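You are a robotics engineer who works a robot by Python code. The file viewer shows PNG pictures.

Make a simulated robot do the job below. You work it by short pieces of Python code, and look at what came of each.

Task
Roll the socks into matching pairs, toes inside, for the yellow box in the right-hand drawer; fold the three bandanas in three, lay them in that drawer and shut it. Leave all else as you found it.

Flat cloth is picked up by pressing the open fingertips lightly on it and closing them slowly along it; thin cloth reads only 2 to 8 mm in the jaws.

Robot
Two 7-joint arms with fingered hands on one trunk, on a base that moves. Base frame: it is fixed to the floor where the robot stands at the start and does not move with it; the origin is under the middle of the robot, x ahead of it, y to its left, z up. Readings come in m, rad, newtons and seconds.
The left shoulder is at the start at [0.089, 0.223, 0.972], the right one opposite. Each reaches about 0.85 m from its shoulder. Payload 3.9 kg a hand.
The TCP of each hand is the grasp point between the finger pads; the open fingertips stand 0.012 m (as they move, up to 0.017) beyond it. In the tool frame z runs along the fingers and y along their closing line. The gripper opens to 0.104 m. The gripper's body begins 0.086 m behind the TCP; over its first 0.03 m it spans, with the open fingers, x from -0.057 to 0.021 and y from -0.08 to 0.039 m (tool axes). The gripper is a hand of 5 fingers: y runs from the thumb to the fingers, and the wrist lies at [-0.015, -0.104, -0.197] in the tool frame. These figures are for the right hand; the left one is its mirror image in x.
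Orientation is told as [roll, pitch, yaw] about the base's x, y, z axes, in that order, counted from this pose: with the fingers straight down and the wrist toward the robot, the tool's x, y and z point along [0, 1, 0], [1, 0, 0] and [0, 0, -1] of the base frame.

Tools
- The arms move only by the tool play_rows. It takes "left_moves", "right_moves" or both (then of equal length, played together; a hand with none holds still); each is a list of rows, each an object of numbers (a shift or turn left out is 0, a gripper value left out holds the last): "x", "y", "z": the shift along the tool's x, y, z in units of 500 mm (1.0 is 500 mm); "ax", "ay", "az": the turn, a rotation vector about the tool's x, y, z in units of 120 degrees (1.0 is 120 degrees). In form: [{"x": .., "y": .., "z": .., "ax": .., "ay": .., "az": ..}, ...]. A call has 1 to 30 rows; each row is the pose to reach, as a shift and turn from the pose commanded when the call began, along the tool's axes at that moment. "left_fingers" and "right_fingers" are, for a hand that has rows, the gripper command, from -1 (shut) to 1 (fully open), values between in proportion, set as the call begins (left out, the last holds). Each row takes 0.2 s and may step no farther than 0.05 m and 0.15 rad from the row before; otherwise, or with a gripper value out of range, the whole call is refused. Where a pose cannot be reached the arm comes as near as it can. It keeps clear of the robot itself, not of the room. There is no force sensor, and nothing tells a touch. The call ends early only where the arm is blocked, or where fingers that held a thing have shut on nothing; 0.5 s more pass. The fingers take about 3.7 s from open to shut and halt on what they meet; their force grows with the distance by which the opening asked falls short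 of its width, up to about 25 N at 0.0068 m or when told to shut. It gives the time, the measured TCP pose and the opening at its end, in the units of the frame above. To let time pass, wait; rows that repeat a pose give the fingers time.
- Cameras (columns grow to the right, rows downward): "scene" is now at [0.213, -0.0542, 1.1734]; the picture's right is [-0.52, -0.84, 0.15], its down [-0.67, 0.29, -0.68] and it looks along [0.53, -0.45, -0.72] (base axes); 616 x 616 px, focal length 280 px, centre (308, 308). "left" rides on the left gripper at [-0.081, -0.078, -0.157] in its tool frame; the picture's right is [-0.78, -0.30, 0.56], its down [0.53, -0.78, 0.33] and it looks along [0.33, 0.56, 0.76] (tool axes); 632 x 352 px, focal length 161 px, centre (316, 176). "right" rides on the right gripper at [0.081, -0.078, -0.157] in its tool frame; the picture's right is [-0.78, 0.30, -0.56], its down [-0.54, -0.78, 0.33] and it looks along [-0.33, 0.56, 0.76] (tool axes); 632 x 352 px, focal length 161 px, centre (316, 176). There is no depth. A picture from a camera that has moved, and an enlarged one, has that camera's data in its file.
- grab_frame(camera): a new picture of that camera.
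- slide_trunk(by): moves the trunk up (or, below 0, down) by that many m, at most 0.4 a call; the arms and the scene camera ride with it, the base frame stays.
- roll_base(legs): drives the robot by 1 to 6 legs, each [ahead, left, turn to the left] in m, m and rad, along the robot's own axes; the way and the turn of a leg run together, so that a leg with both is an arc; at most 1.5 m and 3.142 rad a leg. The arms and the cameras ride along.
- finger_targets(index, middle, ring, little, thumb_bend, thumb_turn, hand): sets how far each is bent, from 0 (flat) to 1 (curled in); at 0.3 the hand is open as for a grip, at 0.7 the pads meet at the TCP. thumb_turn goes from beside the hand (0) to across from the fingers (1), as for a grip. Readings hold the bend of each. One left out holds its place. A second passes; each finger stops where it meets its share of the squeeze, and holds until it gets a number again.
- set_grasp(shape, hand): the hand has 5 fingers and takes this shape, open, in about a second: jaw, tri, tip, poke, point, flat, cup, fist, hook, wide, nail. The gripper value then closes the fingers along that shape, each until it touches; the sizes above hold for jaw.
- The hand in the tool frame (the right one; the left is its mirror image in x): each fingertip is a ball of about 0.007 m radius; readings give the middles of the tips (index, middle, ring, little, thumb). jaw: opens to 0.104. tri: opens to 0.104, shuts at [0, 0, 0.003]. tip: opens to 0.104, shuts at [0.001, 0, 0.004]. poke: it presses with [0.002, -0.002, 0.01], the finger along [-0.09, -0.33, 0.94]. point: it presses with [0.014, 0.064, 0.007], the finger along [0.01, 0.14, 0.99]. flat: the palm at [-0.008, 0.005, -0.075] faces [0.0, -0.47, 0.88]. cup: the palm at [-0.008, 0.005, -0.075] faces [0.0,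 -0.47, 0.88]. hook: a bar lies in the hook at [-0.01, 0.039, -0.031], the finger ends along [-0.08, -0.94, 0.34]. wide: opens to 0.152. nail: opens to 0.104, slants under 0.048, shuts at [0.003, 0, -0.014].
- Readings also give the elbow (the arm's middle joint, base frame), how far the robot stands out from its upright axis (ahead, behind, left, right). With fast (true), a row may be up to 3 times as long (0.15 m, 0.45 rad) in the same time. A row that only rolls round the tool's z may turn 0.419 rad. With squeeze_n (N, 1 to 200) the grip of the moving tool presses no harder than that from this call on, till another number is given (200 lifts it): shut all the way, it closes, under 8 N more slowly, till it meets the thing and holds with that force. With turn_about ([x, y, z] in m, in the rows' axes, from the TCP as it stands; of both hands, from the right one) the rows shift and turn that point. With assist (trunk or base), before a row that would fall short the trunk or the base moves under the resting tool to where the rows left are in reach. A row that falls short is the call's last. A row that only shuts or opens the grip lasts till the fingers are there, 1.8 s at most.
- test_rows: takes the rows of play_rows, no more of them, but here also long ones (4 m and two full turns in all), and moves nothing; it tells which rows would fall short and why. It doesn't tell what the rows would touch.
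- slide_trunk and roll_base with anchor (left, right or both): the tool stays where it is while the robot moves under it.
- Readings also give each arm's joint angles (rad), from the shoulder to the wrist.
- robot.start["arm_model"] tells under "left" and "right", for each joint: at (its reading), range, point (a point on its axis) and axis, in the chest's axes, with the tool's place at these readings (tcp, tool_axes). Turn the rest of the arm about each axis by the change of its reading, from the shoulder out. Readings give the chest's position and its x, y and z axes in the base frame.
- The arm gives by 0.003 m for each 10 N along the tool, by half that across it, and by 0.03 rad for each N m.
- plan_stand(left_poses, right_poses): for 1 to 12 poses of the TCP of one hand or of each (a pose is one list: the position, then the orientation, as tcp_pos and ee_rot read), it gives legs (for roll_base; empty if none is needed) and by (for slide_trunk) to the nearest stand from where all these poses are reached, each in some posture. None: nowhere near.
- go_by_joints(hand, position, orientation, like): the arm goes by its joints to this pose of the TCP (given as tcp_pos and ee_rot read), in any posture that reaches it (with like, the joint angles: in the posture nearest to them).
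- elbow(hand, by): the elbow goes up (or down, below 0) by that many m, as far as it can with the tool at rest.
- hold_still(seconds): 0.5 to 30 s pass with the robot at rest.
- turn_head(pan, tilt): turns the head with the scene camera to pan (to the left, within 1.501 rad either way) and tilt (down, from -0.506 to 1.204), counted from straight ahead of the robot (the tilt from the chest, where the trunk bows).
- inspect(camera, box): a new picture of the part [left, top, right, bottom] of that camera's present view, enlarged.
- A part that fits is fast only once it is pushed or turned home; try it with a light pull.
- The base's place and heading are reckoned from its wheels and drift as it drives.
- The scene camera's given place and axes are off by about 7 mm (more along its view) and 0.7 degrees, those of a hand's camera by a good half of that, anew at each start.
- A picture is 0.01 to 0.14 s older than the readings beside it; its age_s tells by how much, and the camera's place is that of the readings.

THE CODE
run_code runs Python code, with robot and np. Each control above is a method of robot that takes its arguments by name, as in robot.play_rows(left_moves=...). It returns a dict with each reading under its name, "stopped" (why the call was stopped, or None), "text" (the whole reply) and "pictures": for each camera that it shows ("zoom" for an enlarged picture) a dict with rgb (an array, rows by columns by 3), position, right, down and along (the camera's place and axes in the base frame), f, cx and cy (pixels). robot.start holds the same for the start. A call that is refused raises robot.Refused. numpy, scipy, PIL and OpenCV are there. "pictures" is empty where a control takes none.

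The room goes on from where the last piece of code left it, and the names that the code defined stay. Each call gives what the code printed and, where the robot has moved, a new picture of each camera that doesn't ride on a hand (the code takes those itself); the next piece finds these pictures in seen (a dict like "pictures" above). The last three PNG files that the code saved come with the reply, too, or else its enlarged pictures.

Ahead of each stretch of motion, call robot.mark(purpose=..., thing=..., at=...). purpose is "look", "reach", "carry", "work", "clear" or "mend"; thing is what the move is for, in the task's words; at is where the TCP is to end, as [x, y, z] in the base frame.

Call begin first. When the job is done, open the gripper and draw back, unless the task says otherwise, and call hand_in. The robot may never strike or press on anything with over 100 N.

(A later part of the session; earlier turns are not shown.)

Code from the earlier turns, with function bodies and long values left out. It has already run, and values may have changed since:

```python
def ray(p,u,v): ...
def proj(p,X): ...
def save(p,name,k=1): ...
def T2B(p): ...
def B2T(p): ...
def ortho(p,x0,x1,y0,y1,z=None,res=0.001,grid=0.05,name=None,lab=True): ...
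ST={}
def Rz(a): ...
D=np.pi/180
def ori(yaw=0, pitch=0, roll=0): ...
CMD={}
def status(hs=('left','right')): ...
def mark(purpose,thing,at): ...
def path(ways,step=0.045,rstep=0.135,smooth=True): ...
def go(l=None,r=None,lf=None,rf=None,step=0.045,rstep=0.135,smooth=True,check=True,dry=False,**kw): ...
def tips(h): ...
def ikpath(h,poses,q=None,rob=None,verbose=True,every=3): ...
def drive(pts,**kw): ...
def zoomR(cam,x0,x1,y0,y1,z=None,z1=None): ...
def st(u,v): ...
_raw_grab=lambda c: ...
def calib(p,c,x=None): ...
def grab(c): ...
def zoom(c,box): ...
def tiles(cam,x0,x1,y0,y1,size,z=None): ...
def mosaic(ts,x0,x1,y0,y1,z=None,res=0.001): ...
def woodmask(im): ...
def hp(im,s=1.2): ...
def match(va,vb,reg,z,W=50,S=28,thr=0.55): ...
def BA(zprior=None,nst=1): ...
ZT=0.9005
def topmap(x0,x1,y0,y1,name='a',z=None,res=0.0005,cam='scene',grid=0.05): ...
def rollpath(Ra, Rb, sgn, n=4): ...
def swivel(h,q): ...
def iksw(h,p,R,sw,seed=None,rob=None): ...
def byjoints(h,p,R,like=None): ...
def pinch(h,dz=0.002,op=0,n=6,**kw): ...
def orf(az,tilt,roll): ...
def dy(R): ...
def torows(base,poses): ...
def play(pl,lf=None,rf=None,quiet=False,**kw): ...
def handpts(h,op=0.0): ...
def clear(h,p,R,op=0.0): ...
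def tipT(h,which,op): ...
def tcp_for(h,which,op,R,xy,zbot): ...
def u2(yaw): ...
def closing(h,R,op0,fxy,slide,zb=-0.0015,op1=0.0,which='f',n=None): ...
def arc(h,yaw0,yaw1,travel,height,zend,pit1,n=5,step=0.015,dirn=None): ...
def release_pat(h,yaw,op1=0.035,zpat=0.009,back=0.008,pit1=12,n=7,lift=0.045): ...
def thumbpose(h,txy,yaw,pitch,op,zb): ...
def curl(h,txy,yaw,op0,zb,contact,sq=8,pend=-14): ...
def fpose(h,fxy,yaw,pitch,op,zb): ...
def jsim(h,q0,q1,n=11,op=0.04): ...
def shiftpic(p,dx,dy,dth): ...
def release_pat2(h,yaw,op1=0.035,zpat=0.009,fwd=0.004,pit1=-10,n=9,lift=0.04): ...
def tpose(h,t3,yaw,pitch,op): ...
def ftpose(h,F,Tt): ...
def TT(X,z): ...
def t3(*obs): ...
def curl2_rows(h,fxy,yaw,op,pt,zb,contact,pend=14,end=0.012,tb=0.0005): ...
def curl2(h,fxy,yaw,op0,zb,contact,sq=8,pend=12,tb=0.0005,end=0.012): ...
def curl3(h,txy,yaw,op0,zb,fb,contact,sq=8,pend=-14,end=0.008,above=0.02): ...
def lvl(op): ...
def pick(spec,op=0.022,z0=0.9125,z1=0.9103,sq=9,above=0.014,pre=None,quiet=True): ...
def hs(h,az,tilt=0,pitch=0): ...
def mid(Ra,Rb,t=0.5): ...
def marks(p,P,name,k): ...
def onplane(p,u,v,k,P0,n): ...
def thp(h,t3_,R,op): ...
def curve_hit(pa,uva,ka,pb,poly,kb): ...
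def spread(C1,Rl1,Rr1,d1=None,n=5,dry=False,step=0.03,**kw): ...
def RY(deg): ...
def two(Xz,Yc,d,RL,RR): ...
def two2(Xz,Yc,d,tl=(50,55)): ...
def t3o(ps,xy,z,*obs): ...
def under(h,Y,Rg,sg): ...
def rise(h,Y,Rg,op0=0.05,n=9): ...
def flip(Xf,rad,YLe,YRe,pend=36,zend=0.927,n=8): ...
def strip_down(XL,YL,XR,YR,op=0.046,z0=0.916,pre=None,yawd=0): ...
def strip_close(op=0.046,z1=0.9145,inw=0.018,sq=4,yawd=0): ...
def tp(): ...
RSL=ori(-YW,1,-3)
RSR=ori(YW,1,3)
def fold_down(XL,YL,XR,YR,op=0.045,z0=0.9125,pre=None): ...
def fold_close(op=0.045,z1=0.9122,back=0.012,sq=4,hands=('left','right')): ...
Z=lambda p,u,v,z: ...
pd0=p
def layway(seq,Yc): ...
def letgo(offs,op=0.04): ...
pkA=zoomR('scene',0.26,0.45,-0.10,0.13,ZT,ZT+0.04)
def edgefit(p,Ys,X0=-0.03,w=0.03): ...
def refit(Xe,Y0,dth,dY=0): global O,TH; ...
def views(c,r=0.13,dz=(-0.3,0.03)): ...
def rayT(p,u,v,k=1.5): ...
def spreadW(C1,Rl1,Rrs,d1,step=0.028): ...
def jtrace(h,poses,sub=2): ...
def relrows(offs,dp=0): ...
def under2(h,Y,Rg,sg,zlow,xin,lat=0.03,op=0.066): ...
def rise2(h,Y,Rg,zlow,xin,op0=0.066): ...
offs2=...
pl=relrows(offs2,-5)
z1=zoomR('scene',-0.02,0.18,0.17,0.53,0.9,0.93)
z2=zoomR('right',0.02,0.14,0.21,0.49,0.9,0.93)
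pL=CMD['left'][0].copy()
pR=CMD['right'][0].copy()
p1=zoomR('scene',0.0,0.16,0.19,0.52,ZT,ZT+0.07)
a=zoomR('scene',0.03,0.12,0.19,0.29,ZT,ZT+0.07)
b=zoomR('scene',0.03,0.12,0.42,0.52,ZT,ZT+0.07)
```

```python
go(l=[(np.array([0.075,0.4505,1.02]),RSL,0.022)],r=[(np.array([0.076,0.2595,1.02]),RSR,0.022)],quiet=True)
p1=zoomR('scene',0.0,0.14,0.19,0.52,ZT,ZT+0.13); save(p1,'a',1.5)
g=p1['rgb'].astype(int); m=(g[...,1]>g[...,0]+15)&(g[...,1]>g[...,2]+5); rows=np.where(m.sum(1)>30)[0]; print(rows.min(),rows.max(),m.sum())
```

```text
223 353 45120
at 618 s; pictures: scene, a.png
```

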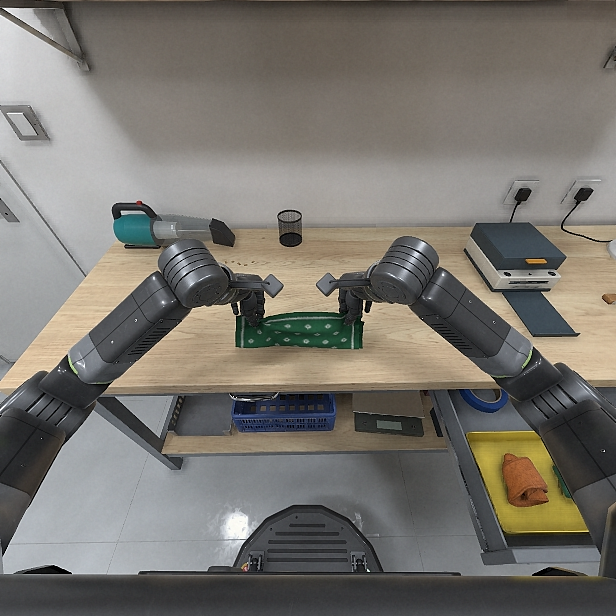

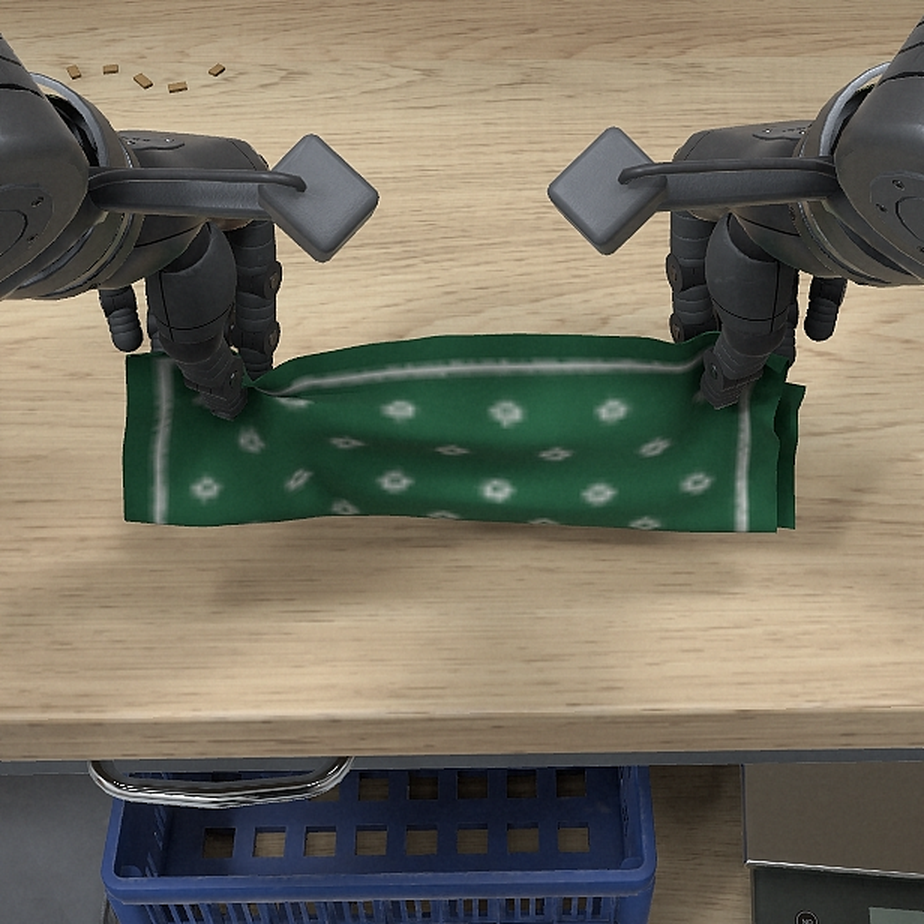

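```python
mark('carry','green bandana',[-0.18,-0.32,1.02])
drive([[-0.645,0.12,0.0],[-0.645,-0.42,0.0]]); status()
p=grab('scene'); save(p,'a',1.5)
E=[]
for y0 in(-0.95,-0.8,-0.2,0.0):
    q=zoomR('scene',-0.06,0.03,y0-0.03,y0+0.2); E+=edgefit(q,[y0+0.03,y0+0.13],-0.012,0.014)
print(np.array(E)); print(B2T(np.array(ST['right_elbow'])))
```

```text
legs [[-0.255, -0.23, 0.019], [0.0, -0.54, 0.0]] now [-0.6521 -0.4355  0.0162] stopped None out [0.51, 0.33, 0.46, 0.44]
left T [-0.1923 -0.323   1.0204] err [0. 0. 0.] ang 0.000 open 0.0 q [0.852, 0.532, -0.764, 2.053, 0.654, -1.684, 0.796]
right T [-0.1853 -0.5136  1.0204] err [0. 0. 0.] ang 0.000 open 0.0 q [0.894, 0.501, -0.82, 2.014, 0.663, -1.656, 0.803]
t 623.0 stopped None
[[-0.92   -0.0135 25.2   ]
 [-0.82   -0.015   1.6   ]
 [-0.77   -0.009  13.1   ]
 [-0.67   -0.008   9.8   ]
 [-0.17   -0.006   4.7   ]
 [-0.07   -0.0045  7.4   ]
 [ 0.03   -0.0115 19.8   ]
 [ 0.13   -0.023  78.3   ]]
[-0.3979 -0.8002  1.07  ]
at 623 s; pictures: scene, a.png
```

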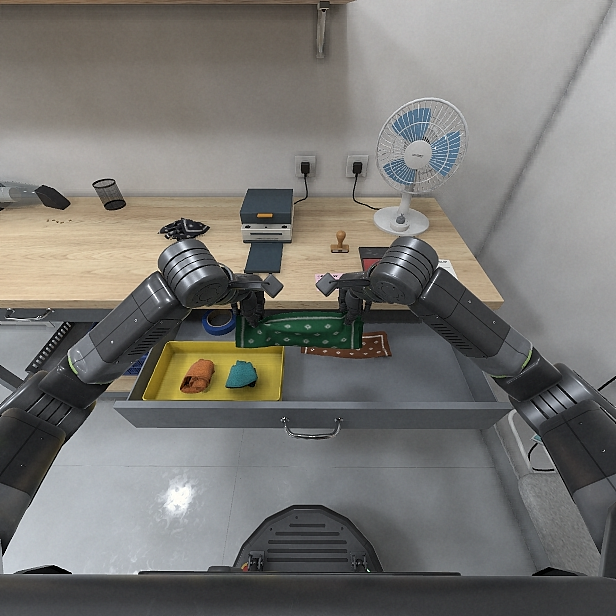

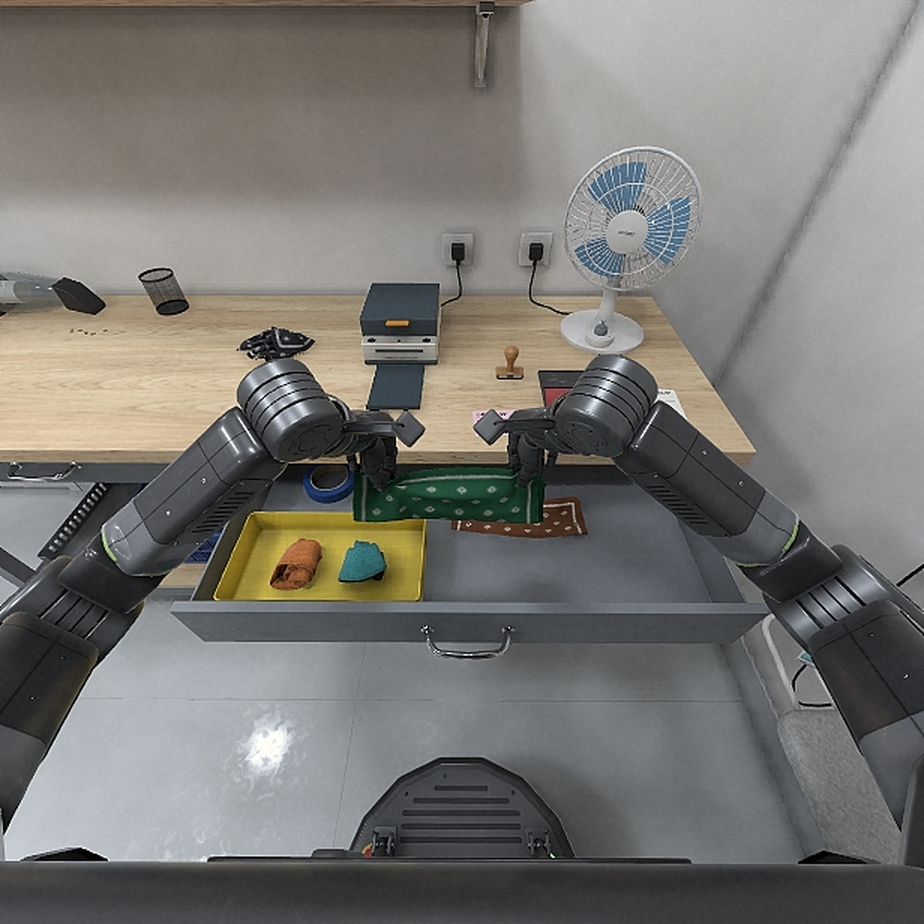

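```python
print('bench edge',Z(p,755,452,ZT),Z(p,460,451,ZT),Z(p,100,450,ZT))
print('box rim',Z(p,427,519,0.81),Z(p,422,601,0.81))
print('panel top',Z(p,174,602,0.86),Z(p,765,603,0.86),Z(p,460,602,0.86))
pz=zoomR('scene',-0.3,0.0,-0.75,-0.35,0.752,0.78); save(pz,'a',1.5); ortho(pz,-0.3,0.0,-0.75,-0.35,z=0.758,res=0.0006,name='b',grid=0.02)
```

```text
bench edge [-0.011 -0.981  0.9  ] [-0.016 -0.427  0.9  ] [-0.022  0.253  0.9  ]
box rim [-0.108 -0.366  0.81 ] [-0.271 -0.369  0.81 ]
panel top [-0.301 -0.004  0.86 ] [-0.291 -0.886  0.86 ] [-0.295 -0.431  0.86 ]
at 623 s; pictures: a.png, b.png
```

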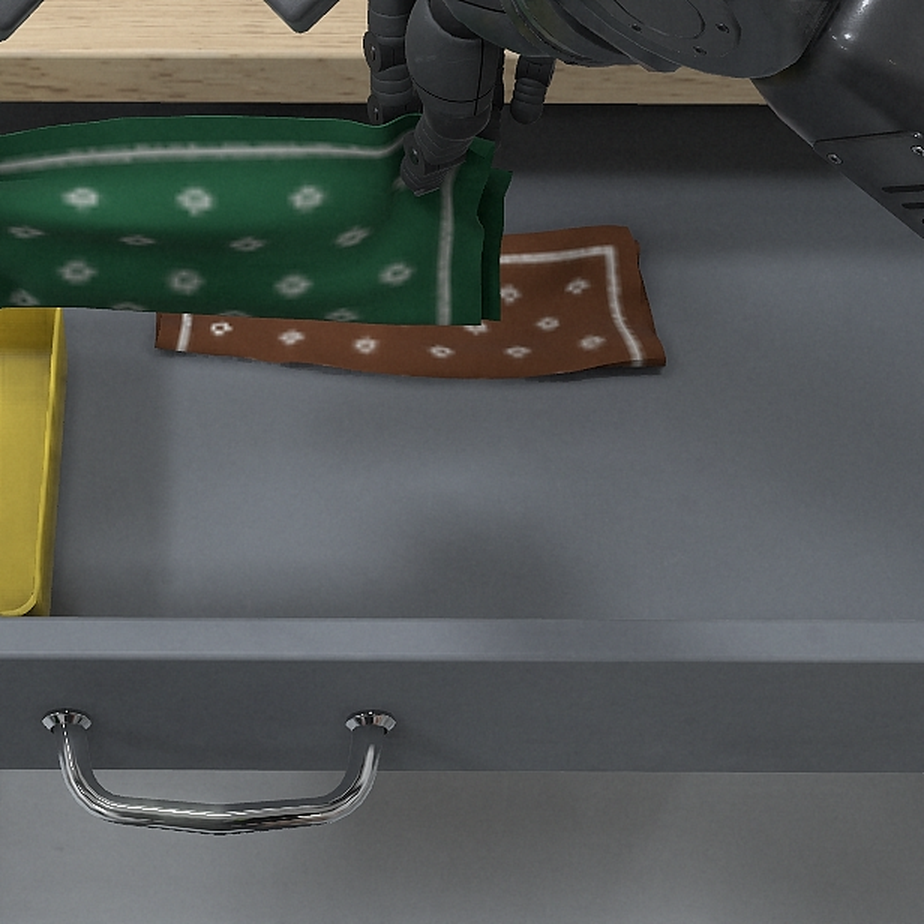

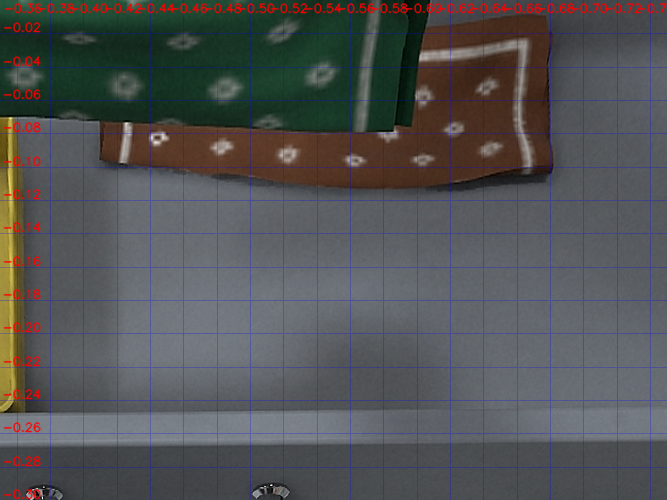

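```python
def laymk(XT,pp,Yc,z=0.772):
    seq=[(XT-0.05,0.015,0.94,pp*0.5,0.04),(XT-0.054,0,0.87,pp*0.85,0.035),(XT-0.054,0,0.832,pp,0.025),(XT-0.032,0,0.803,pp,0.014),(XT-0.010,0,0.781,pp,0.014),(XT,0,z,pp,0.01)]
    return layway(seq,Yc)
for pp in(-12,-2):
    L,R=laymk(-0.138,pp,-0.548)
    pl=path({'left':L,'right':R}); Q,err,el=jtrace('right',pl['right']); print(pp,err,el.round(2)[::2].tolist(),Q[-1].round(2))
    go(l=L,r=R,dry=True)
print(t3((pd0,0,0,1.5),(p,0,0,1.5)) if 0 else '')
```

```text
-12 9.6737801260656e-08 [[-0.42, -0.83, 1.07], [-0.48, -0.88, 1.06], [-0.53, -0.9, 1.05], [-0.55, -0.89, 1.03], [-0.55, -0.88, 1.02], [-0.54, -0.86, 1.01], [-0.53, -0.85, 1.01]] [ 0.39  0.67 -0.79  1.57  0.29 -0.68  0.64]
14 rows: ['every row is in reach']
-2 1.0570595403176328e-07 [[-0.42, -0.83, 1.07], [-0.47, -0.87, 1.06], [-0.51, -0.89, 1.05], [-0.53, -0.88, 1.04], [-0.52, -0.87, 1.03], [-0.51, -0.86, 1.02], [-0.5, -0.85, 1.02]] [ 0.49  0.65 -0.8   1.5   0.54 -0.84  0.49]
14 rows: ['every row is in reach']
at 623 s; pictures: scene
```

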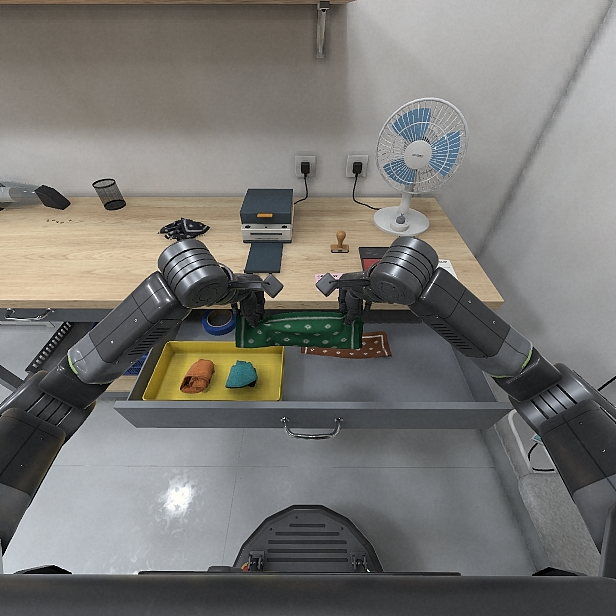

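```python
L,R=laymk(-0.138,-8,-0.548,z=0.771)
mark('carry','green bandana',L[-1][0])
go(l=L,r=R); tp(); print(B2T(np.array(ST['right_elbow'])))
p1=zoomR('scene',-0.28,0.0,-0.75,-0.37,0.752,0.82); save(p1,'a',1.5)
a=grab('left'); save(a,'b',1.5)
b=grab('right'); save(b,'c',1.5)
```

```text
left T [-0.1376 -0.4538  0.7709] err [ 0.4 -1.1 -0.1] ang 0.007 open 0.0 q [0.653, 0.185, -1.138, 1.337, 0.068, -0.976, 0.958]
right T [-0.1369 -0.6444  0.77  ] err [ 1.1 -1.2 -1. ] ang 0.003 open 0.0 q [0.442, 0.67, -0.822, 1.548, 0.389, -0.735, 0.602]
t 627.0 stopped None
left [[-0.1332, -0.4622, 0.7664], [-0.1312, -0.4438, 0.7663], [-0.1325, -0.4274, 0.7701], [-0.1457, -0.452, 0.7658]] 0.0
right [[-0.1341, -0.6377, 0.7668], [-0.1323, -0.6546, 0.766], [-0.1311, -0.6708, 0.7691], [-0.145, -0.6459, 0.7657]] 0.0
[-0.5098 -0.8491  1.011 ]
at 627 s; pictures: scene, a.png, b.png, c.png
```

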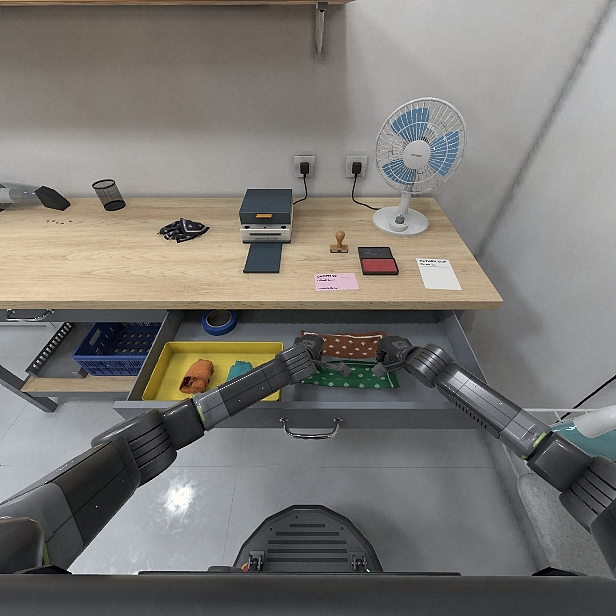

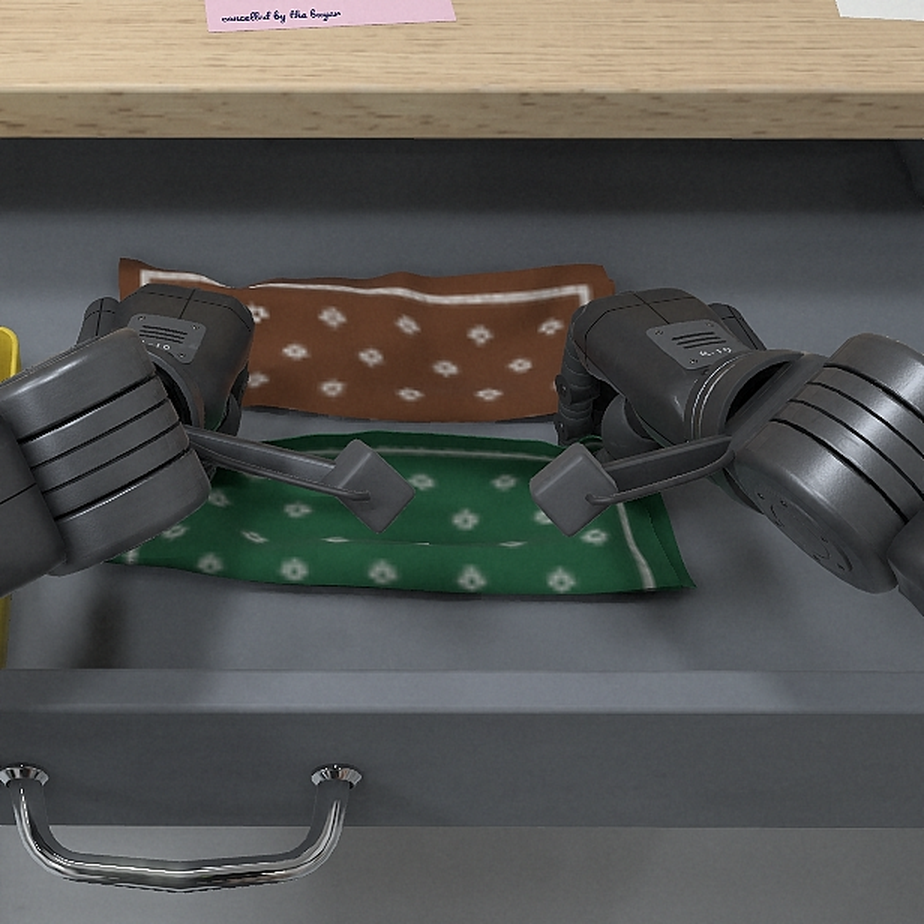

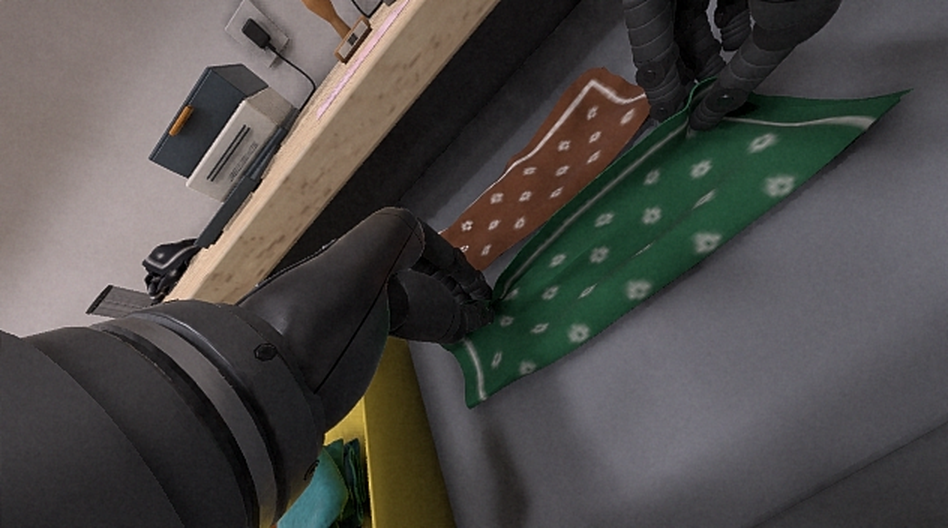

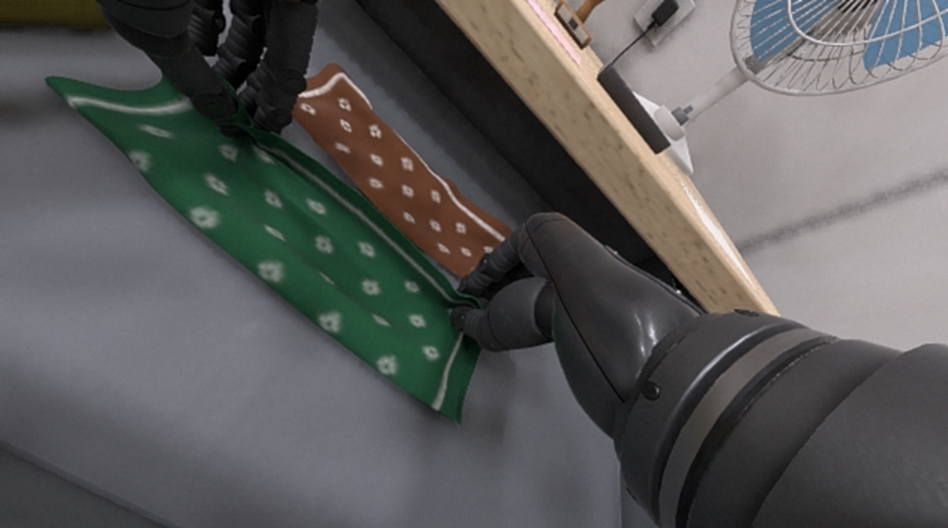

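```python
W=letgo([(0.007,0,0.014,0,0.0025),(0.004,0.002,0.04,0,0.012),(-0.005,0.006,0.11,-4,0.03)])
W['l'].append((np.array([-0.15,-0.31,1.02]),RY(-5)@hs('left',-80,65),0.045)); W['r'].append((np.array([-0.13,-0.61,1.02]),ori(0,-28,3),0.045))
pl=path({'left':W['l'],'right':W['r']}); Q,err,el=jtrace('right',pl['right']); print(el.round(2)[::2].tolist())
mark('clear','green bandana',W['l'][-1][0])
go(**W,lf=0.04,rf=0.04)
p1=zoomR('scene',-0.28,0.02,-0.75,-0.37,0.752,0.78); save(p1,'a',1.5)
b=zoomR('right',-0.23,0.02,-0.72,-0.40,0.752,0.77); save(b,'b',1.5)
a=zoomR('left',-0.23,0.02,-0.72,-0.40,0.752,0.77); save(a,'c',1.5)
```

```text
[[-0.51, -0.85, 1.01], [-0.51, -0.85, 1.01], [-0.5, -0.85, 1.01], [-0.5, -0.85, 1.02], [-0.5, -0.86, 1.03], [-0.51, -0.88, 1.04], [-0.51, -0.89, 1.05], [-0.5, -0.87, 1.04]]
left T [-0.1492 -0.3116  1.0205] err [ 0.8 -1.6  0.5] ang 0.004 open 0.0402 q [0.668, 0.606, -0.621, 2.042, 0.555, -1.37, 1.136]
right T [-0.1294 -0.6117  1.0204] err [ 0.6 -1.7  0.4] ang 0.006 open 0.0392 q [0.534, 0.688, -0.648, 2.142, 0.098, -1.236, 0.916]
t 630.8 stopped None
at 631 s; pictures: scene, a.png, b.png, c.png
```

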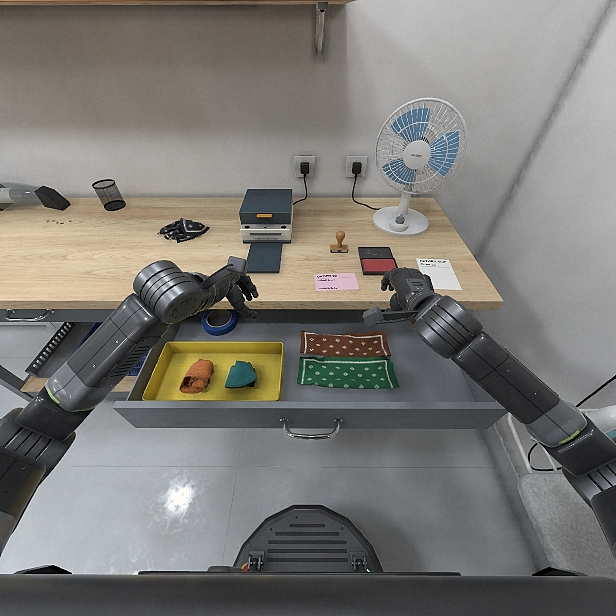

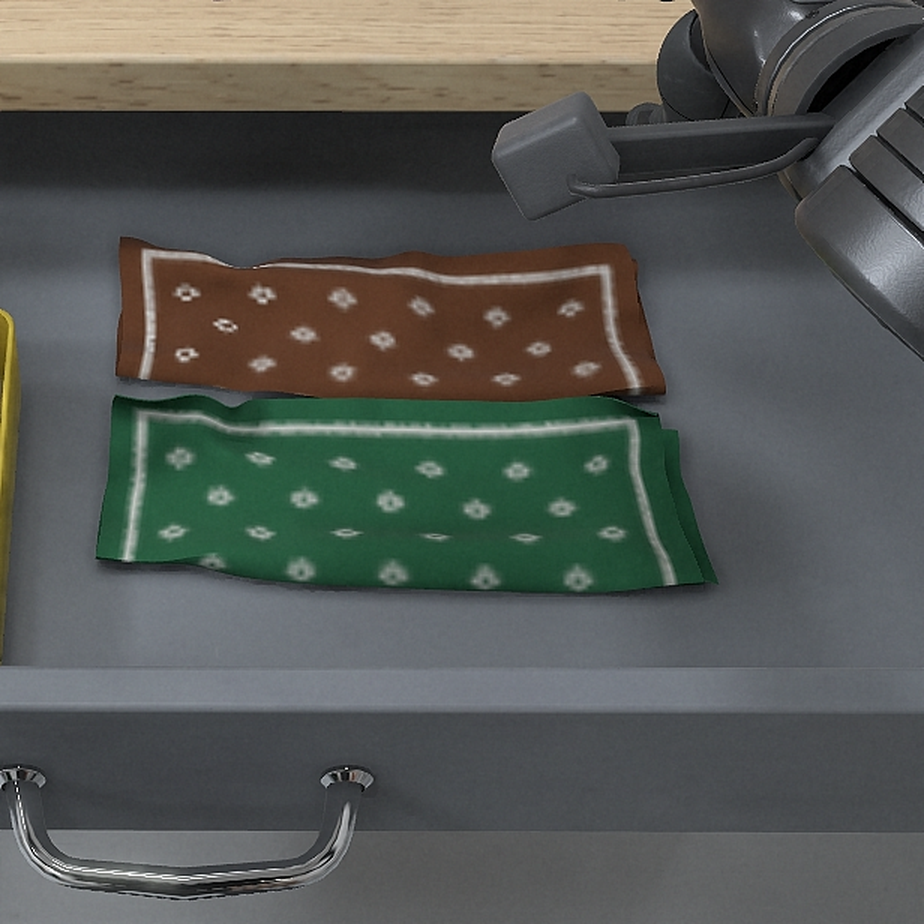

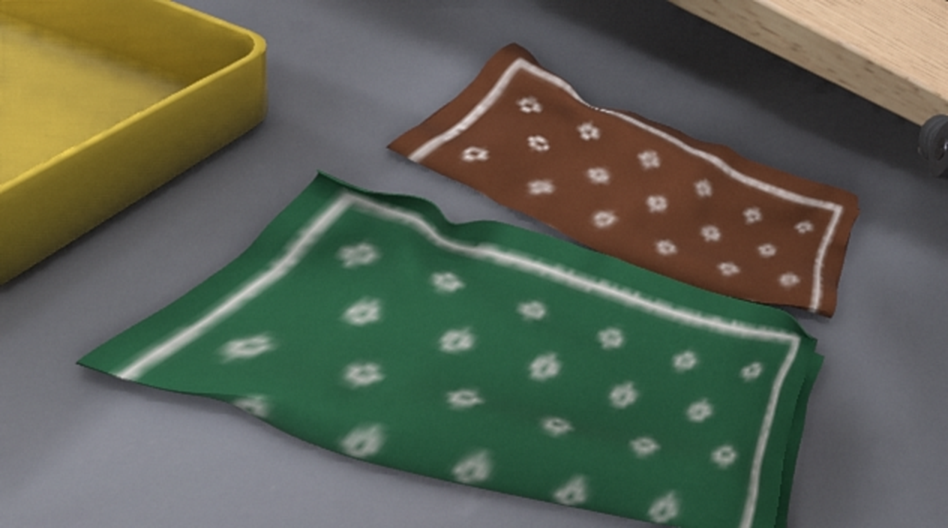

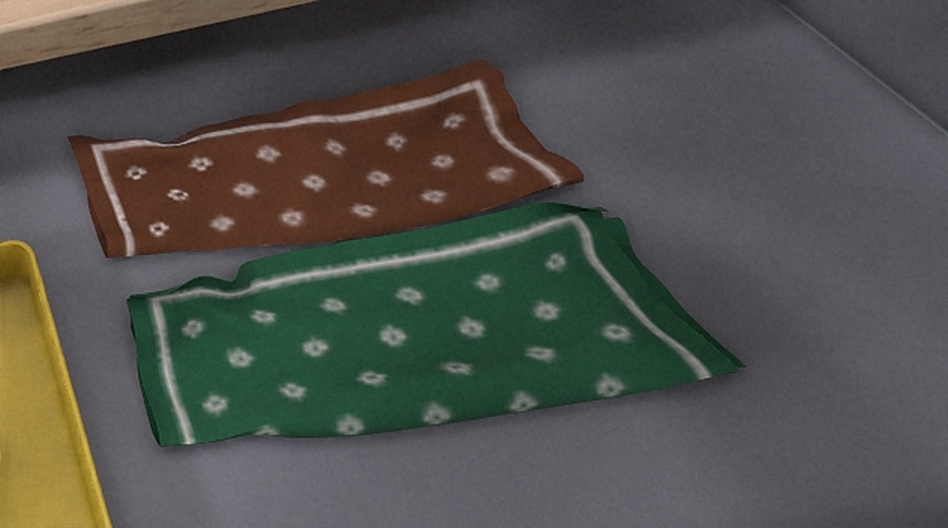

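```python
print('green near',[Z(p1,u,v,0.76) for u,v in((97,560),(300,583),(560,593),(718,583))])
mark('reach','black bandana',[0.13,0.15,1.02])
drive([[-0.645,0.12,0.0],[-0.40,0.325,0.0]]); status()
E=[]
for y0 in(0.1,0.3,0.5,0.65):
    q=zoomR('scene',-0.06,0.02,y0-0.03,y0+0.2); E+=edgefit(q,[y0+0.03,y0+0.13],-0.018,0.012)
print(np.array(E))
p=grab('scene'); save(p,'a',1.5)
```

```text
green near [array([-0.198, -0.405,  0.76 ]), array([-0.208, -0.497,  0.76 ]), array([-0.212, -0.613,  0.76 ]), array([-0.206, -0.684,  0.76 ])]
legs [[0.012, 0.556, -0.016], [0.245, 0.205, 0.0]] now [-0.3944  0.3326 -0.0018] stopped None out [0.56, 0.33, 0.48, 0.5]
left T [0.1106 0.4501 1.0198] err [0. 0. 0.] ang 0.000 open 0.0402 q [0.668, 0.606, -0.621, 2.042, 0.553, -1.372, 1.134]
right T [0.1265 0.1496 1.02  ] err [0. 0. 0.] ang 0.000 open 0.0392 q [0.534, 0.688, -0.648, 2.14, 0.099, -1.234, 0.915]
t 636.3 stopped None
[[ 0.13   -0.017  76.1   ]
 [ 0.23   -0.0175 83.9   ]
 [ 0.33   -0.0195 86.1   ]
 [ 0.43   -0.021  89.3   ]
 [ 0.53   -0.022  84.2   ]
 [ 0.63   -0.0235 73.5   ]
 [ 0.68   -0.0245 66.7   ]
 [ 0.78   -0.022   4.9   ]]
at 636 s; pictures: scene, a.png
```

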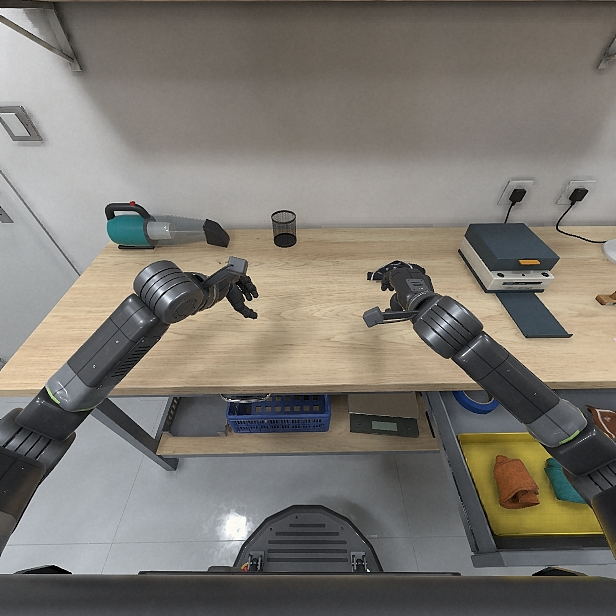

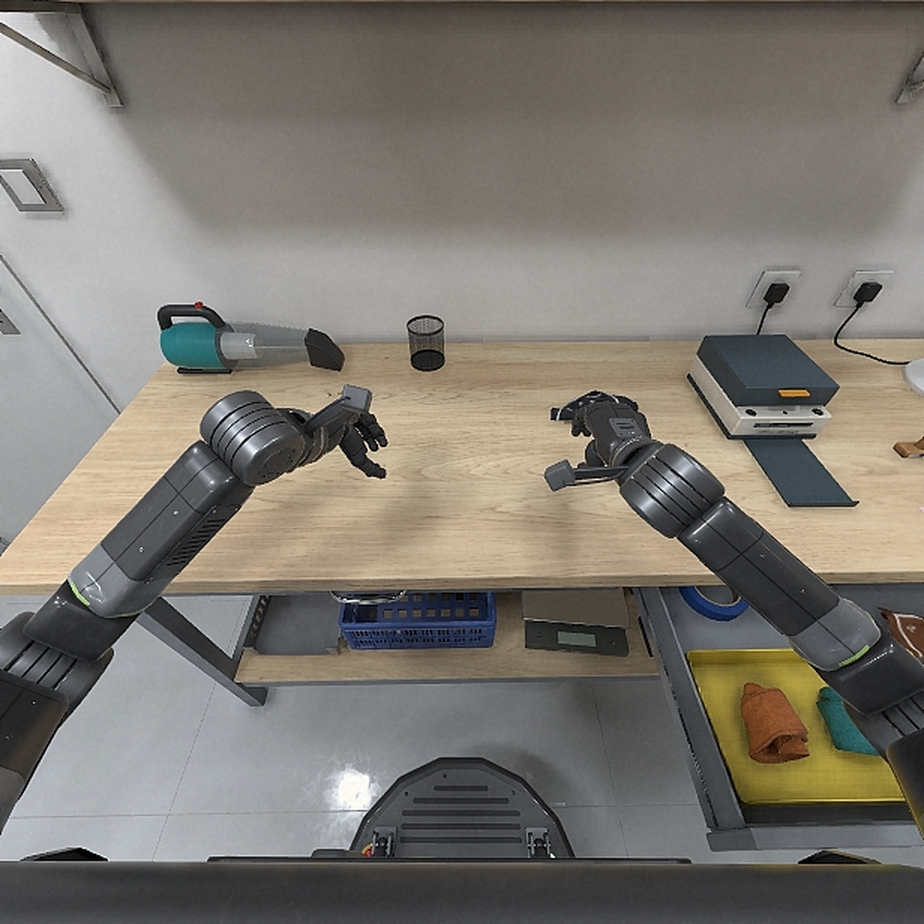

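```python
refit(-0.0195,0.33,0.0135)
k1=zoomR('right',0.26,0.45,-0.08,0.15,ZT,ZT+0.05); save(k1,'a',1.5)
k2=zoomR('left',0.26,0.45,-0.08,0.15,ZT,ZT+0.05); save(k2,'b',1.5)
k3=zoomR('scene',0.26,0.45,-0.08,0.15,ZT,ZT+0.05); save(k3,'c',1.5)
```

```text
[-0.3868  0.3377 -0.0153]
at 636 s; pictures: a.png, b.png, c.png
```

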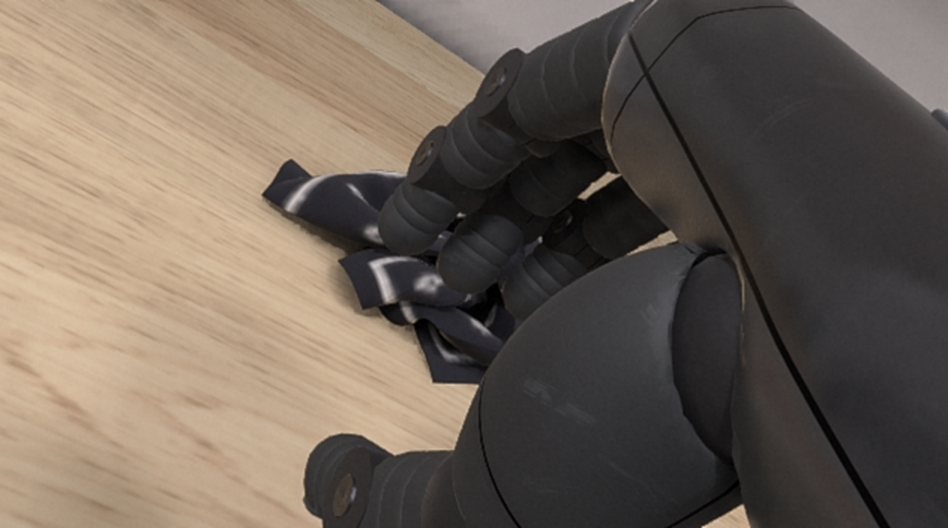

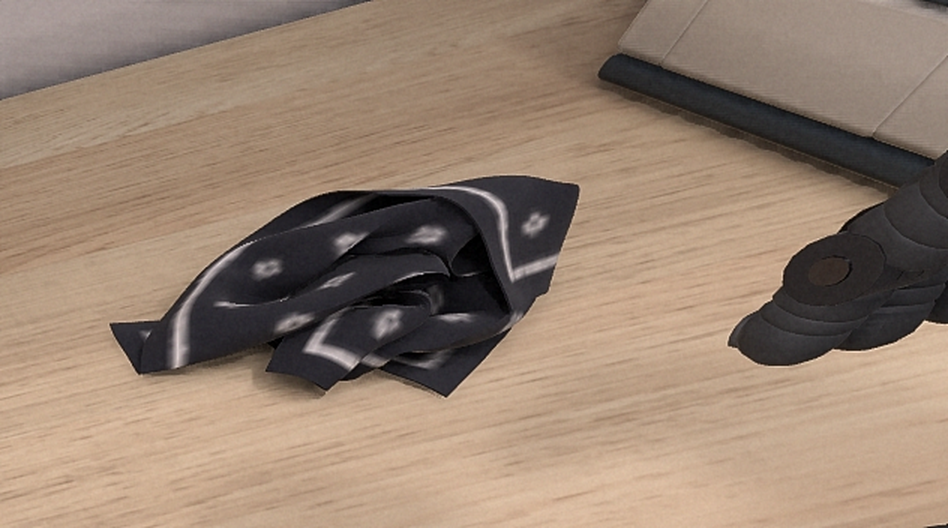

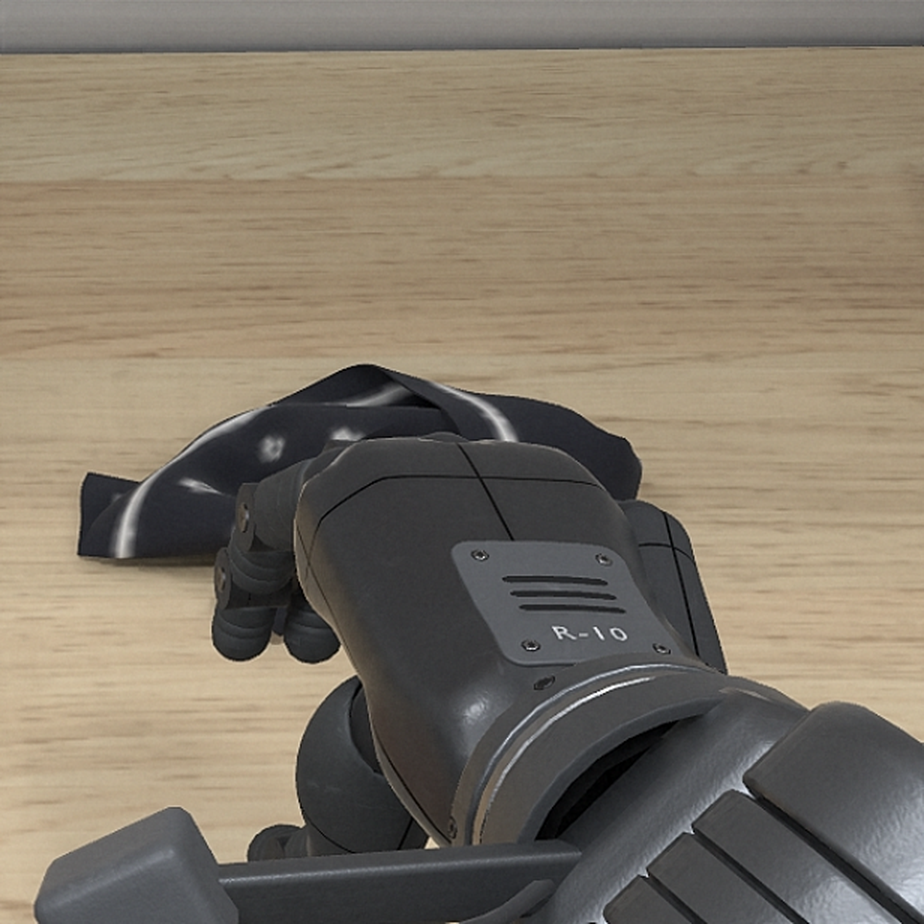

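```python
c2=Z(k2,446,397,0.902); c1=Z(pkA,404,651,0.902); print(c2,Z(k1,433,382,0.902),c1, t3((k2,446,397,1.5),(k1,433,382,1.5)))
pkB=dict(pkA); pkB['position']=np.array(pkA['position'])+T2B(c2)-T2B(c1)
for nm,a,b in[('tip',(487,558),(513,312)),('white',(510,519),(514,277)),('dot',(548,459),(534,222)),('ear',(177,549),(137,374))]: print(nm,t3((pkB,*a,1.5),(k2,*b,1.5)))
EA=[(513,312),(500,280),(485,240),(465,210),(440,196),(380,190),(335,190)]
for uv in((465,515),(447,470),(435,420),(437,385),(445,369)): print('left edge',curve_hit(pkB,uv,1.5,k2,EA,1.5))
for uv in((540,558),(600,558),(660,557)): print('hem',curve_hit(pkB,uv,1.5,k2,[(513,312),(530,303),(548,291),(560,250),(580,186)],1.5))
print('small',t3((k2,268,370,1.5),(k1,339,261,1.5)),t3((k2,326,391,1.5),(k1,363,310,1.5)),t3((k2,310,347,1.5),(k1,375,263,1.5)))
print('left ear',t3((k2,110,324,1.5),(k1,290,159,1.5)),t3((k2,137,374,1.5),(k1,263,195,1.5)))
k4=zoomR('left',0.28,0.37,-0.04,0.06,ZT,ZT+0.05); save(k4,'a',1.5)
print(B2T(np.array(pkB['position'])),B2T(np.array(k2['position'])))
```

```text
[0.277 0.049 0.902] [0.275 0.049 0.902] [0.274 0.016 0.902] (array([0.2785, 0.0468, 0.8995]), array([0.0006, 0.0006]))
tip (array([0.2955, 0.0215, 0.9233]), array([0.0002, 0.0002]))
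white (array([0.3079, 0.0156, 0.9302]), array([0.0002, 0.0002]))
dot (array([0.3231, 0.0038, 0.9428]), array([0.0006, 0.0006]))
ear (array([0.3379, 0.1426, 0.9017]), array([0.0009, 0.0009]))
left edge (array([ 0.2109, -0.0184,  0.9892]), np.float64(571.8))
left edge (array([ 0.216 , -0.0156,  1.0003]), np.float64(596.0))
left edge (array([ 0.2222, -0.0144,  1.0123]), np.float64(631.0))
left edge (array([ 0.2273, -0.0161,  1.0201]), np.float64(662.1))
left edge (array([ 0.2302, -0.0186,  1.0233]), np.float64(679.3))
hem (array([ 0.2105, -0.0352,  0.9753]), np.float64(504.3))
hem (array([ 0.2154, -0.0499,  0.972 ]), np.float64(521.5))
hem (array([ 0.2202, -0.065 ,  0.9691]), np.float64(540.5))
small (array([0.3114, 0.1029, 0.9075]), array([0.0007, 0.0007])) (array([0.2959, 0.0858, 0.9022]), array([0.0006, 0.0006])) (array([0.3101, 0.0902, 0.9166]), array([0.0006, 0.0006]))
left ear (array([0.3776, 0.1325, 0.9002]), array([0.0008, 0.0008])) (array([0.3393, 0.1409, 0.8989]), array([0.0003, 0.0003]))
[-0.5812 -0.4077  1.4594] [0.0263 0.4323 1.1862]
at 636 s; pictures: a.png
```

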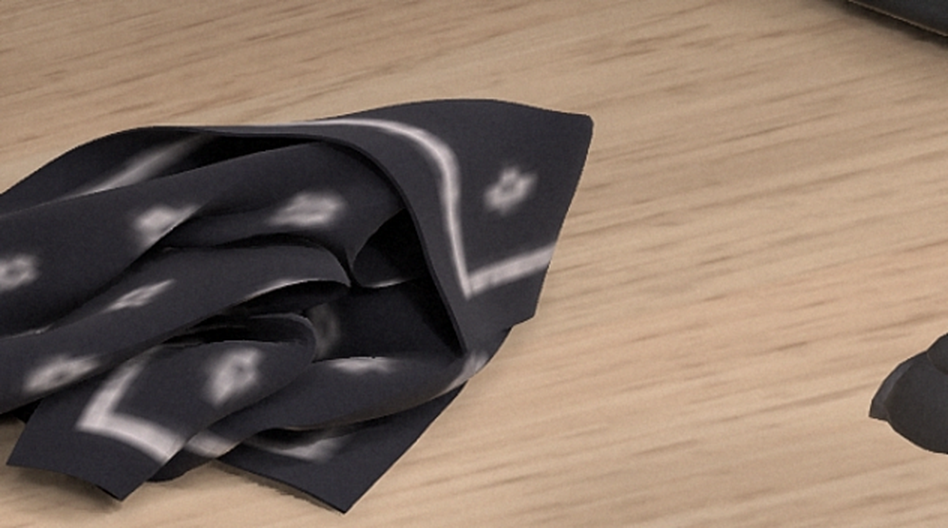

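```python
for nm,a,b in[('lowfold dot1',(445,555),(365,363)),('lowfold dot2',(520,577),(470,368)),('dot3',(405,522),(325,330)),('small dot',(335,538),(235,378)),('dot5',(410,447),(308,210)),('tip',(487,558),(464,357))]: print(nm,t3((pkB,*a,1.5),(k4,*b,1.5)))
def chit(pa,uva,pb,poly,t0,t1):
    o,d=ray(pa,uva[0]/1.5,uva[1]/1.5); ts=np.linspace(t0,t1,2000); X=o+d/np.linalg.norm(d)*ts[:,None]; uv=proj(pb,X)*1.5
    poly=np.array(poly,float); dense=np.concatenate([np.linspace(poly[i],poly[i+1],60) for i in range(len(poly)-1)])
    D_=np.linalg.norm(uv[:,None]-dense[None],axis=2).min(1); i=D_.argmin(); return B2T(X[i]).round(4),round(D_[i],1)
EA=[(464,357),(450,315),(430,270),(412,210),(385,168),(345,143),(280,135),(200,130)]
for uv in((475,540),(465,515),(447,470),(435,420),(437,385),(445,369)): print('left edge',chit(pkB,uv,k4,EA,1.0,1.25))
for uv in((540,558),(600,558),(660,557)): print('hem',chit(pkB,uv,k4,[(464,357),(500,335),(533,318),(560,230),(593,120)],1.0,1.25))
for yw,pt in((-30,-52),(-40,-52),(-20,-52)):
    Rk=ori(yw,pt); R=[([0.25,0.07,0.99],mid(CMD['right'][1],Rk,0.8)),([0.32,0.03,0.96],Rk),([0.318,0.008,0.932],Rk)]
    ikpath('right',path({'right':R})['right'],every=30); go(r=R,dry=True)
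```

```text
lowfold dot1 (array([0.302 , 0.0373, 0.9212]), array([0.0002, 0.0002]))
lowfold dot2 (array([0.2977, 0.0141, 0.9157]), array([0.0005, 0.0005]))
dot3 (array([0.3064, 0.0482, 0.9301]), array([0.0001, 0.0001]))
small dot (array([0.3016, 0.0697, 0.9273]), array([0.0004, 0.0004]))
dot5 (array([0.3261, 0.047 , 0.9465]), array([0.0012, 0.0012]))
tip (array([0.2958, 0.0218, 0.9228]), array([0.0005, 0.0005]))
left edge (array([0.299 , 0.0247, 0.9279]), np.float64(0.1))
left edge (array([0.3041, 0.0274, 0.9338]), np.float64(0.2))
left edge (array([0.3129, 0.0321, 0.9445]), np.float64(0.4))
left edge (array([0.3256, 0.0362, 0.9547]), np.float64(0.4))
left edge (array([0.3496, 0.0431, 0.9537]), np.float64(0.2))
left edge (array([0.3638, 0.0455, 0.9515]), np.float64(10.0))
hem (array([0.3019, 0.0078, 0.9194]), np.float64(0.3))
hem (array([ 0.3094, -0.0077,  0.9145]), np.float64(0.3))
hem (array([ 0.3184, -0.0231,  0.909 ]), np.float64(0.5))
0 [0.157 0.13  1.016] [ 0.52  0.64 -0.65  2.06 -0.07 -1.2   0.96] err 0.000 0.000 elbow [-0.23 -0.07  1.02] d 0.36
6 [0.318 0.008 0.932] [ 0.69  0.32 -0.66  1.03 -0.99 -0.85  1.67] err 0.000 0.000 elbow [-0.17  0.02  1.01] d 0.57
7 rows: ['every row is in reach']
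0 [0.149 0.135 1.018] [ 0.53  0.64 -0.66  2.09 -0.07 -1.26  0.96] err 0.000 0.000 elbow [-0.23 -0.07  1.02] d 0.35
7 [0.318 0.008 0.932] [ 0.77  0.24 -0.73  0.89 -0.99 -1.05  1.71] err 0.000 0.000 elbow [-0.14  0.05  1.03] d 0.59
8 rows: ['every row is in reach']
0 [0.163 0.126 1.014] [ 0.52  0.66 -0.64  2.04 -0.05 -1.14  0.96] err 0.000 0.000 elbow [-0.24 -0.08  1.02] d 0.37
6 [0.318 0.008 0.932] [ 0.61  0.37 -0.55  1.1  -1.02 -0.61  1.63] err 0.000 0.000 elbow [-0.19  0.    1.  ] d 0.56
7 rows: ['every row is in reach']
at 636 s; pictures: scene
```

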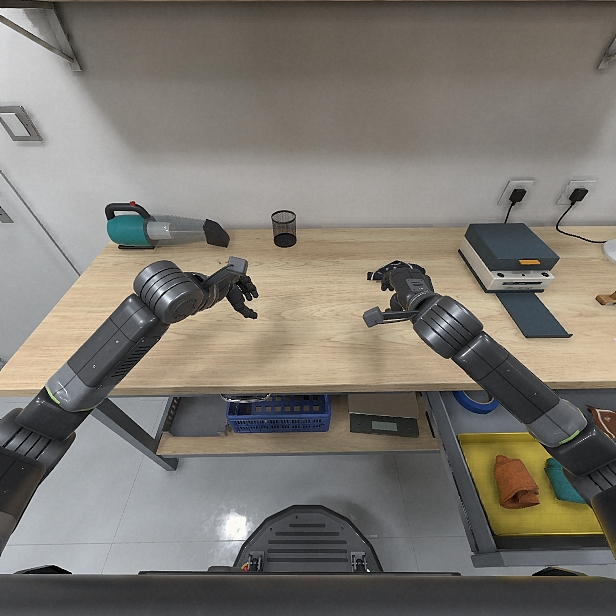

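```python
Rk=ori(-38,-52)@Rz(10*D); 
if (Rk[:,1]@np.array([-0.58,-0.455,0.67]))<(ori(-38,-52)[:,1]@np.array([-0.58,-0.455,0.67])): Rk=ori(-38,-52)@Rz(-10*D)
print(Rk.T.round(2)); opk=0.036
R=[(thp('right',[0.22,0.10,0.99],mid(CMD['right'][1],Rk,0.7),opk),mid(CMD['right'][1],Rk,0.7)),(thp('right',[0.288,0.062,0.953],Rk,opk),Rk,0.025),(thp('right',[0.303,0.048,0.937],Rk,opk),Rk,0.012),(thp('right',[0.313,0.033,0.929],Rk,opk),Rk,0.009),(thp('right',[0.321,0.019,0.9255],Rk,opk),Rk,0.008)]
ikpath('right',path({'right':R})['right'],every=4)
mark('reach','black bandana',R[-1][0])
go(r=R,rf=opk); tp()
k1=zoomR('right',0.28,0.36,-0.02,0.06,ZT,ZT+0.06); save(k1,'a',1.5)
k2=zoomR('left',0.27,0.38,-0.04,0.08,ZT,ZT+0.07); save(k2,'b',1.5)
k3=zoomR('scene',0.26,0.40,-0.06,0.12,ZT,ZT+0.06); save(k3,'c',1.5)
```

```text
[[ 0.69  0.71  0.14]
 [ 0.37 -0.51  0.78]
 [ 0.62 -0.49 -0.62]]
0 [0.148 0.14  1.02 ] [ 0.52  0.62 -0.66  2.09 -0.07 -1.26  0.98] err 0.000 0.000 elbow [-0.23 -0.07  1.02] d 0.35
4 [0.235 0.089 1.01 ] [ 0.59  0.35 -0.67  1.64 -0.68 -1.28  1.28] err 0.000 0.000 elbow [-0.19  0.01  1.  ] d 0.46
8 [0.301 0.046 0.97 ] [ 0.74  0.19 -0.68  1.07 -0.97 -1.22  1.67] err 0.000 0.000 elbow [-0.15  0.06  1.02] d 0.56
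12 [0.321 0.02  0.95 ] [ 0.8   0.18 -0.69  0.88 -1.   -1.12  1.79] err 0.000 0.000 elbow [-0.14  0.06  1.03] d 0.59
14 [0.329 0.007 0.947] [ 0.82  0.18 -0.69  0.81 -1.   -1.08  1.82] err 0.000 0.000 elbow [-0.13  0.06  1.04] d 0.59
right T [0.3281 0.0065 0.9471] err [-0.6 -0.8 -0.2] ang 0.003 open 0.0352 q [0.82, 0.195, -0.702, 0.829, -0.988, -1.096, 1.822]
t 640.3 stopped None
left [[0.1473, 0.4446, 1.0212], [0.1448, 0.4605, 1.0144], [0.1441, 0.4774, 1.0103], [0.0918, 0.4427, 1.0152]] 0.0402
right [[0.3441, -0.0043, 0.9645], [0.3324, -0.0167, 0.9621], [0.3187, -0.0261, 0.9634], [0.3204, 0.0179, 0.9263]] 0.0352
at 640 s; pictures: scene, a.png, b.png, c.png
```

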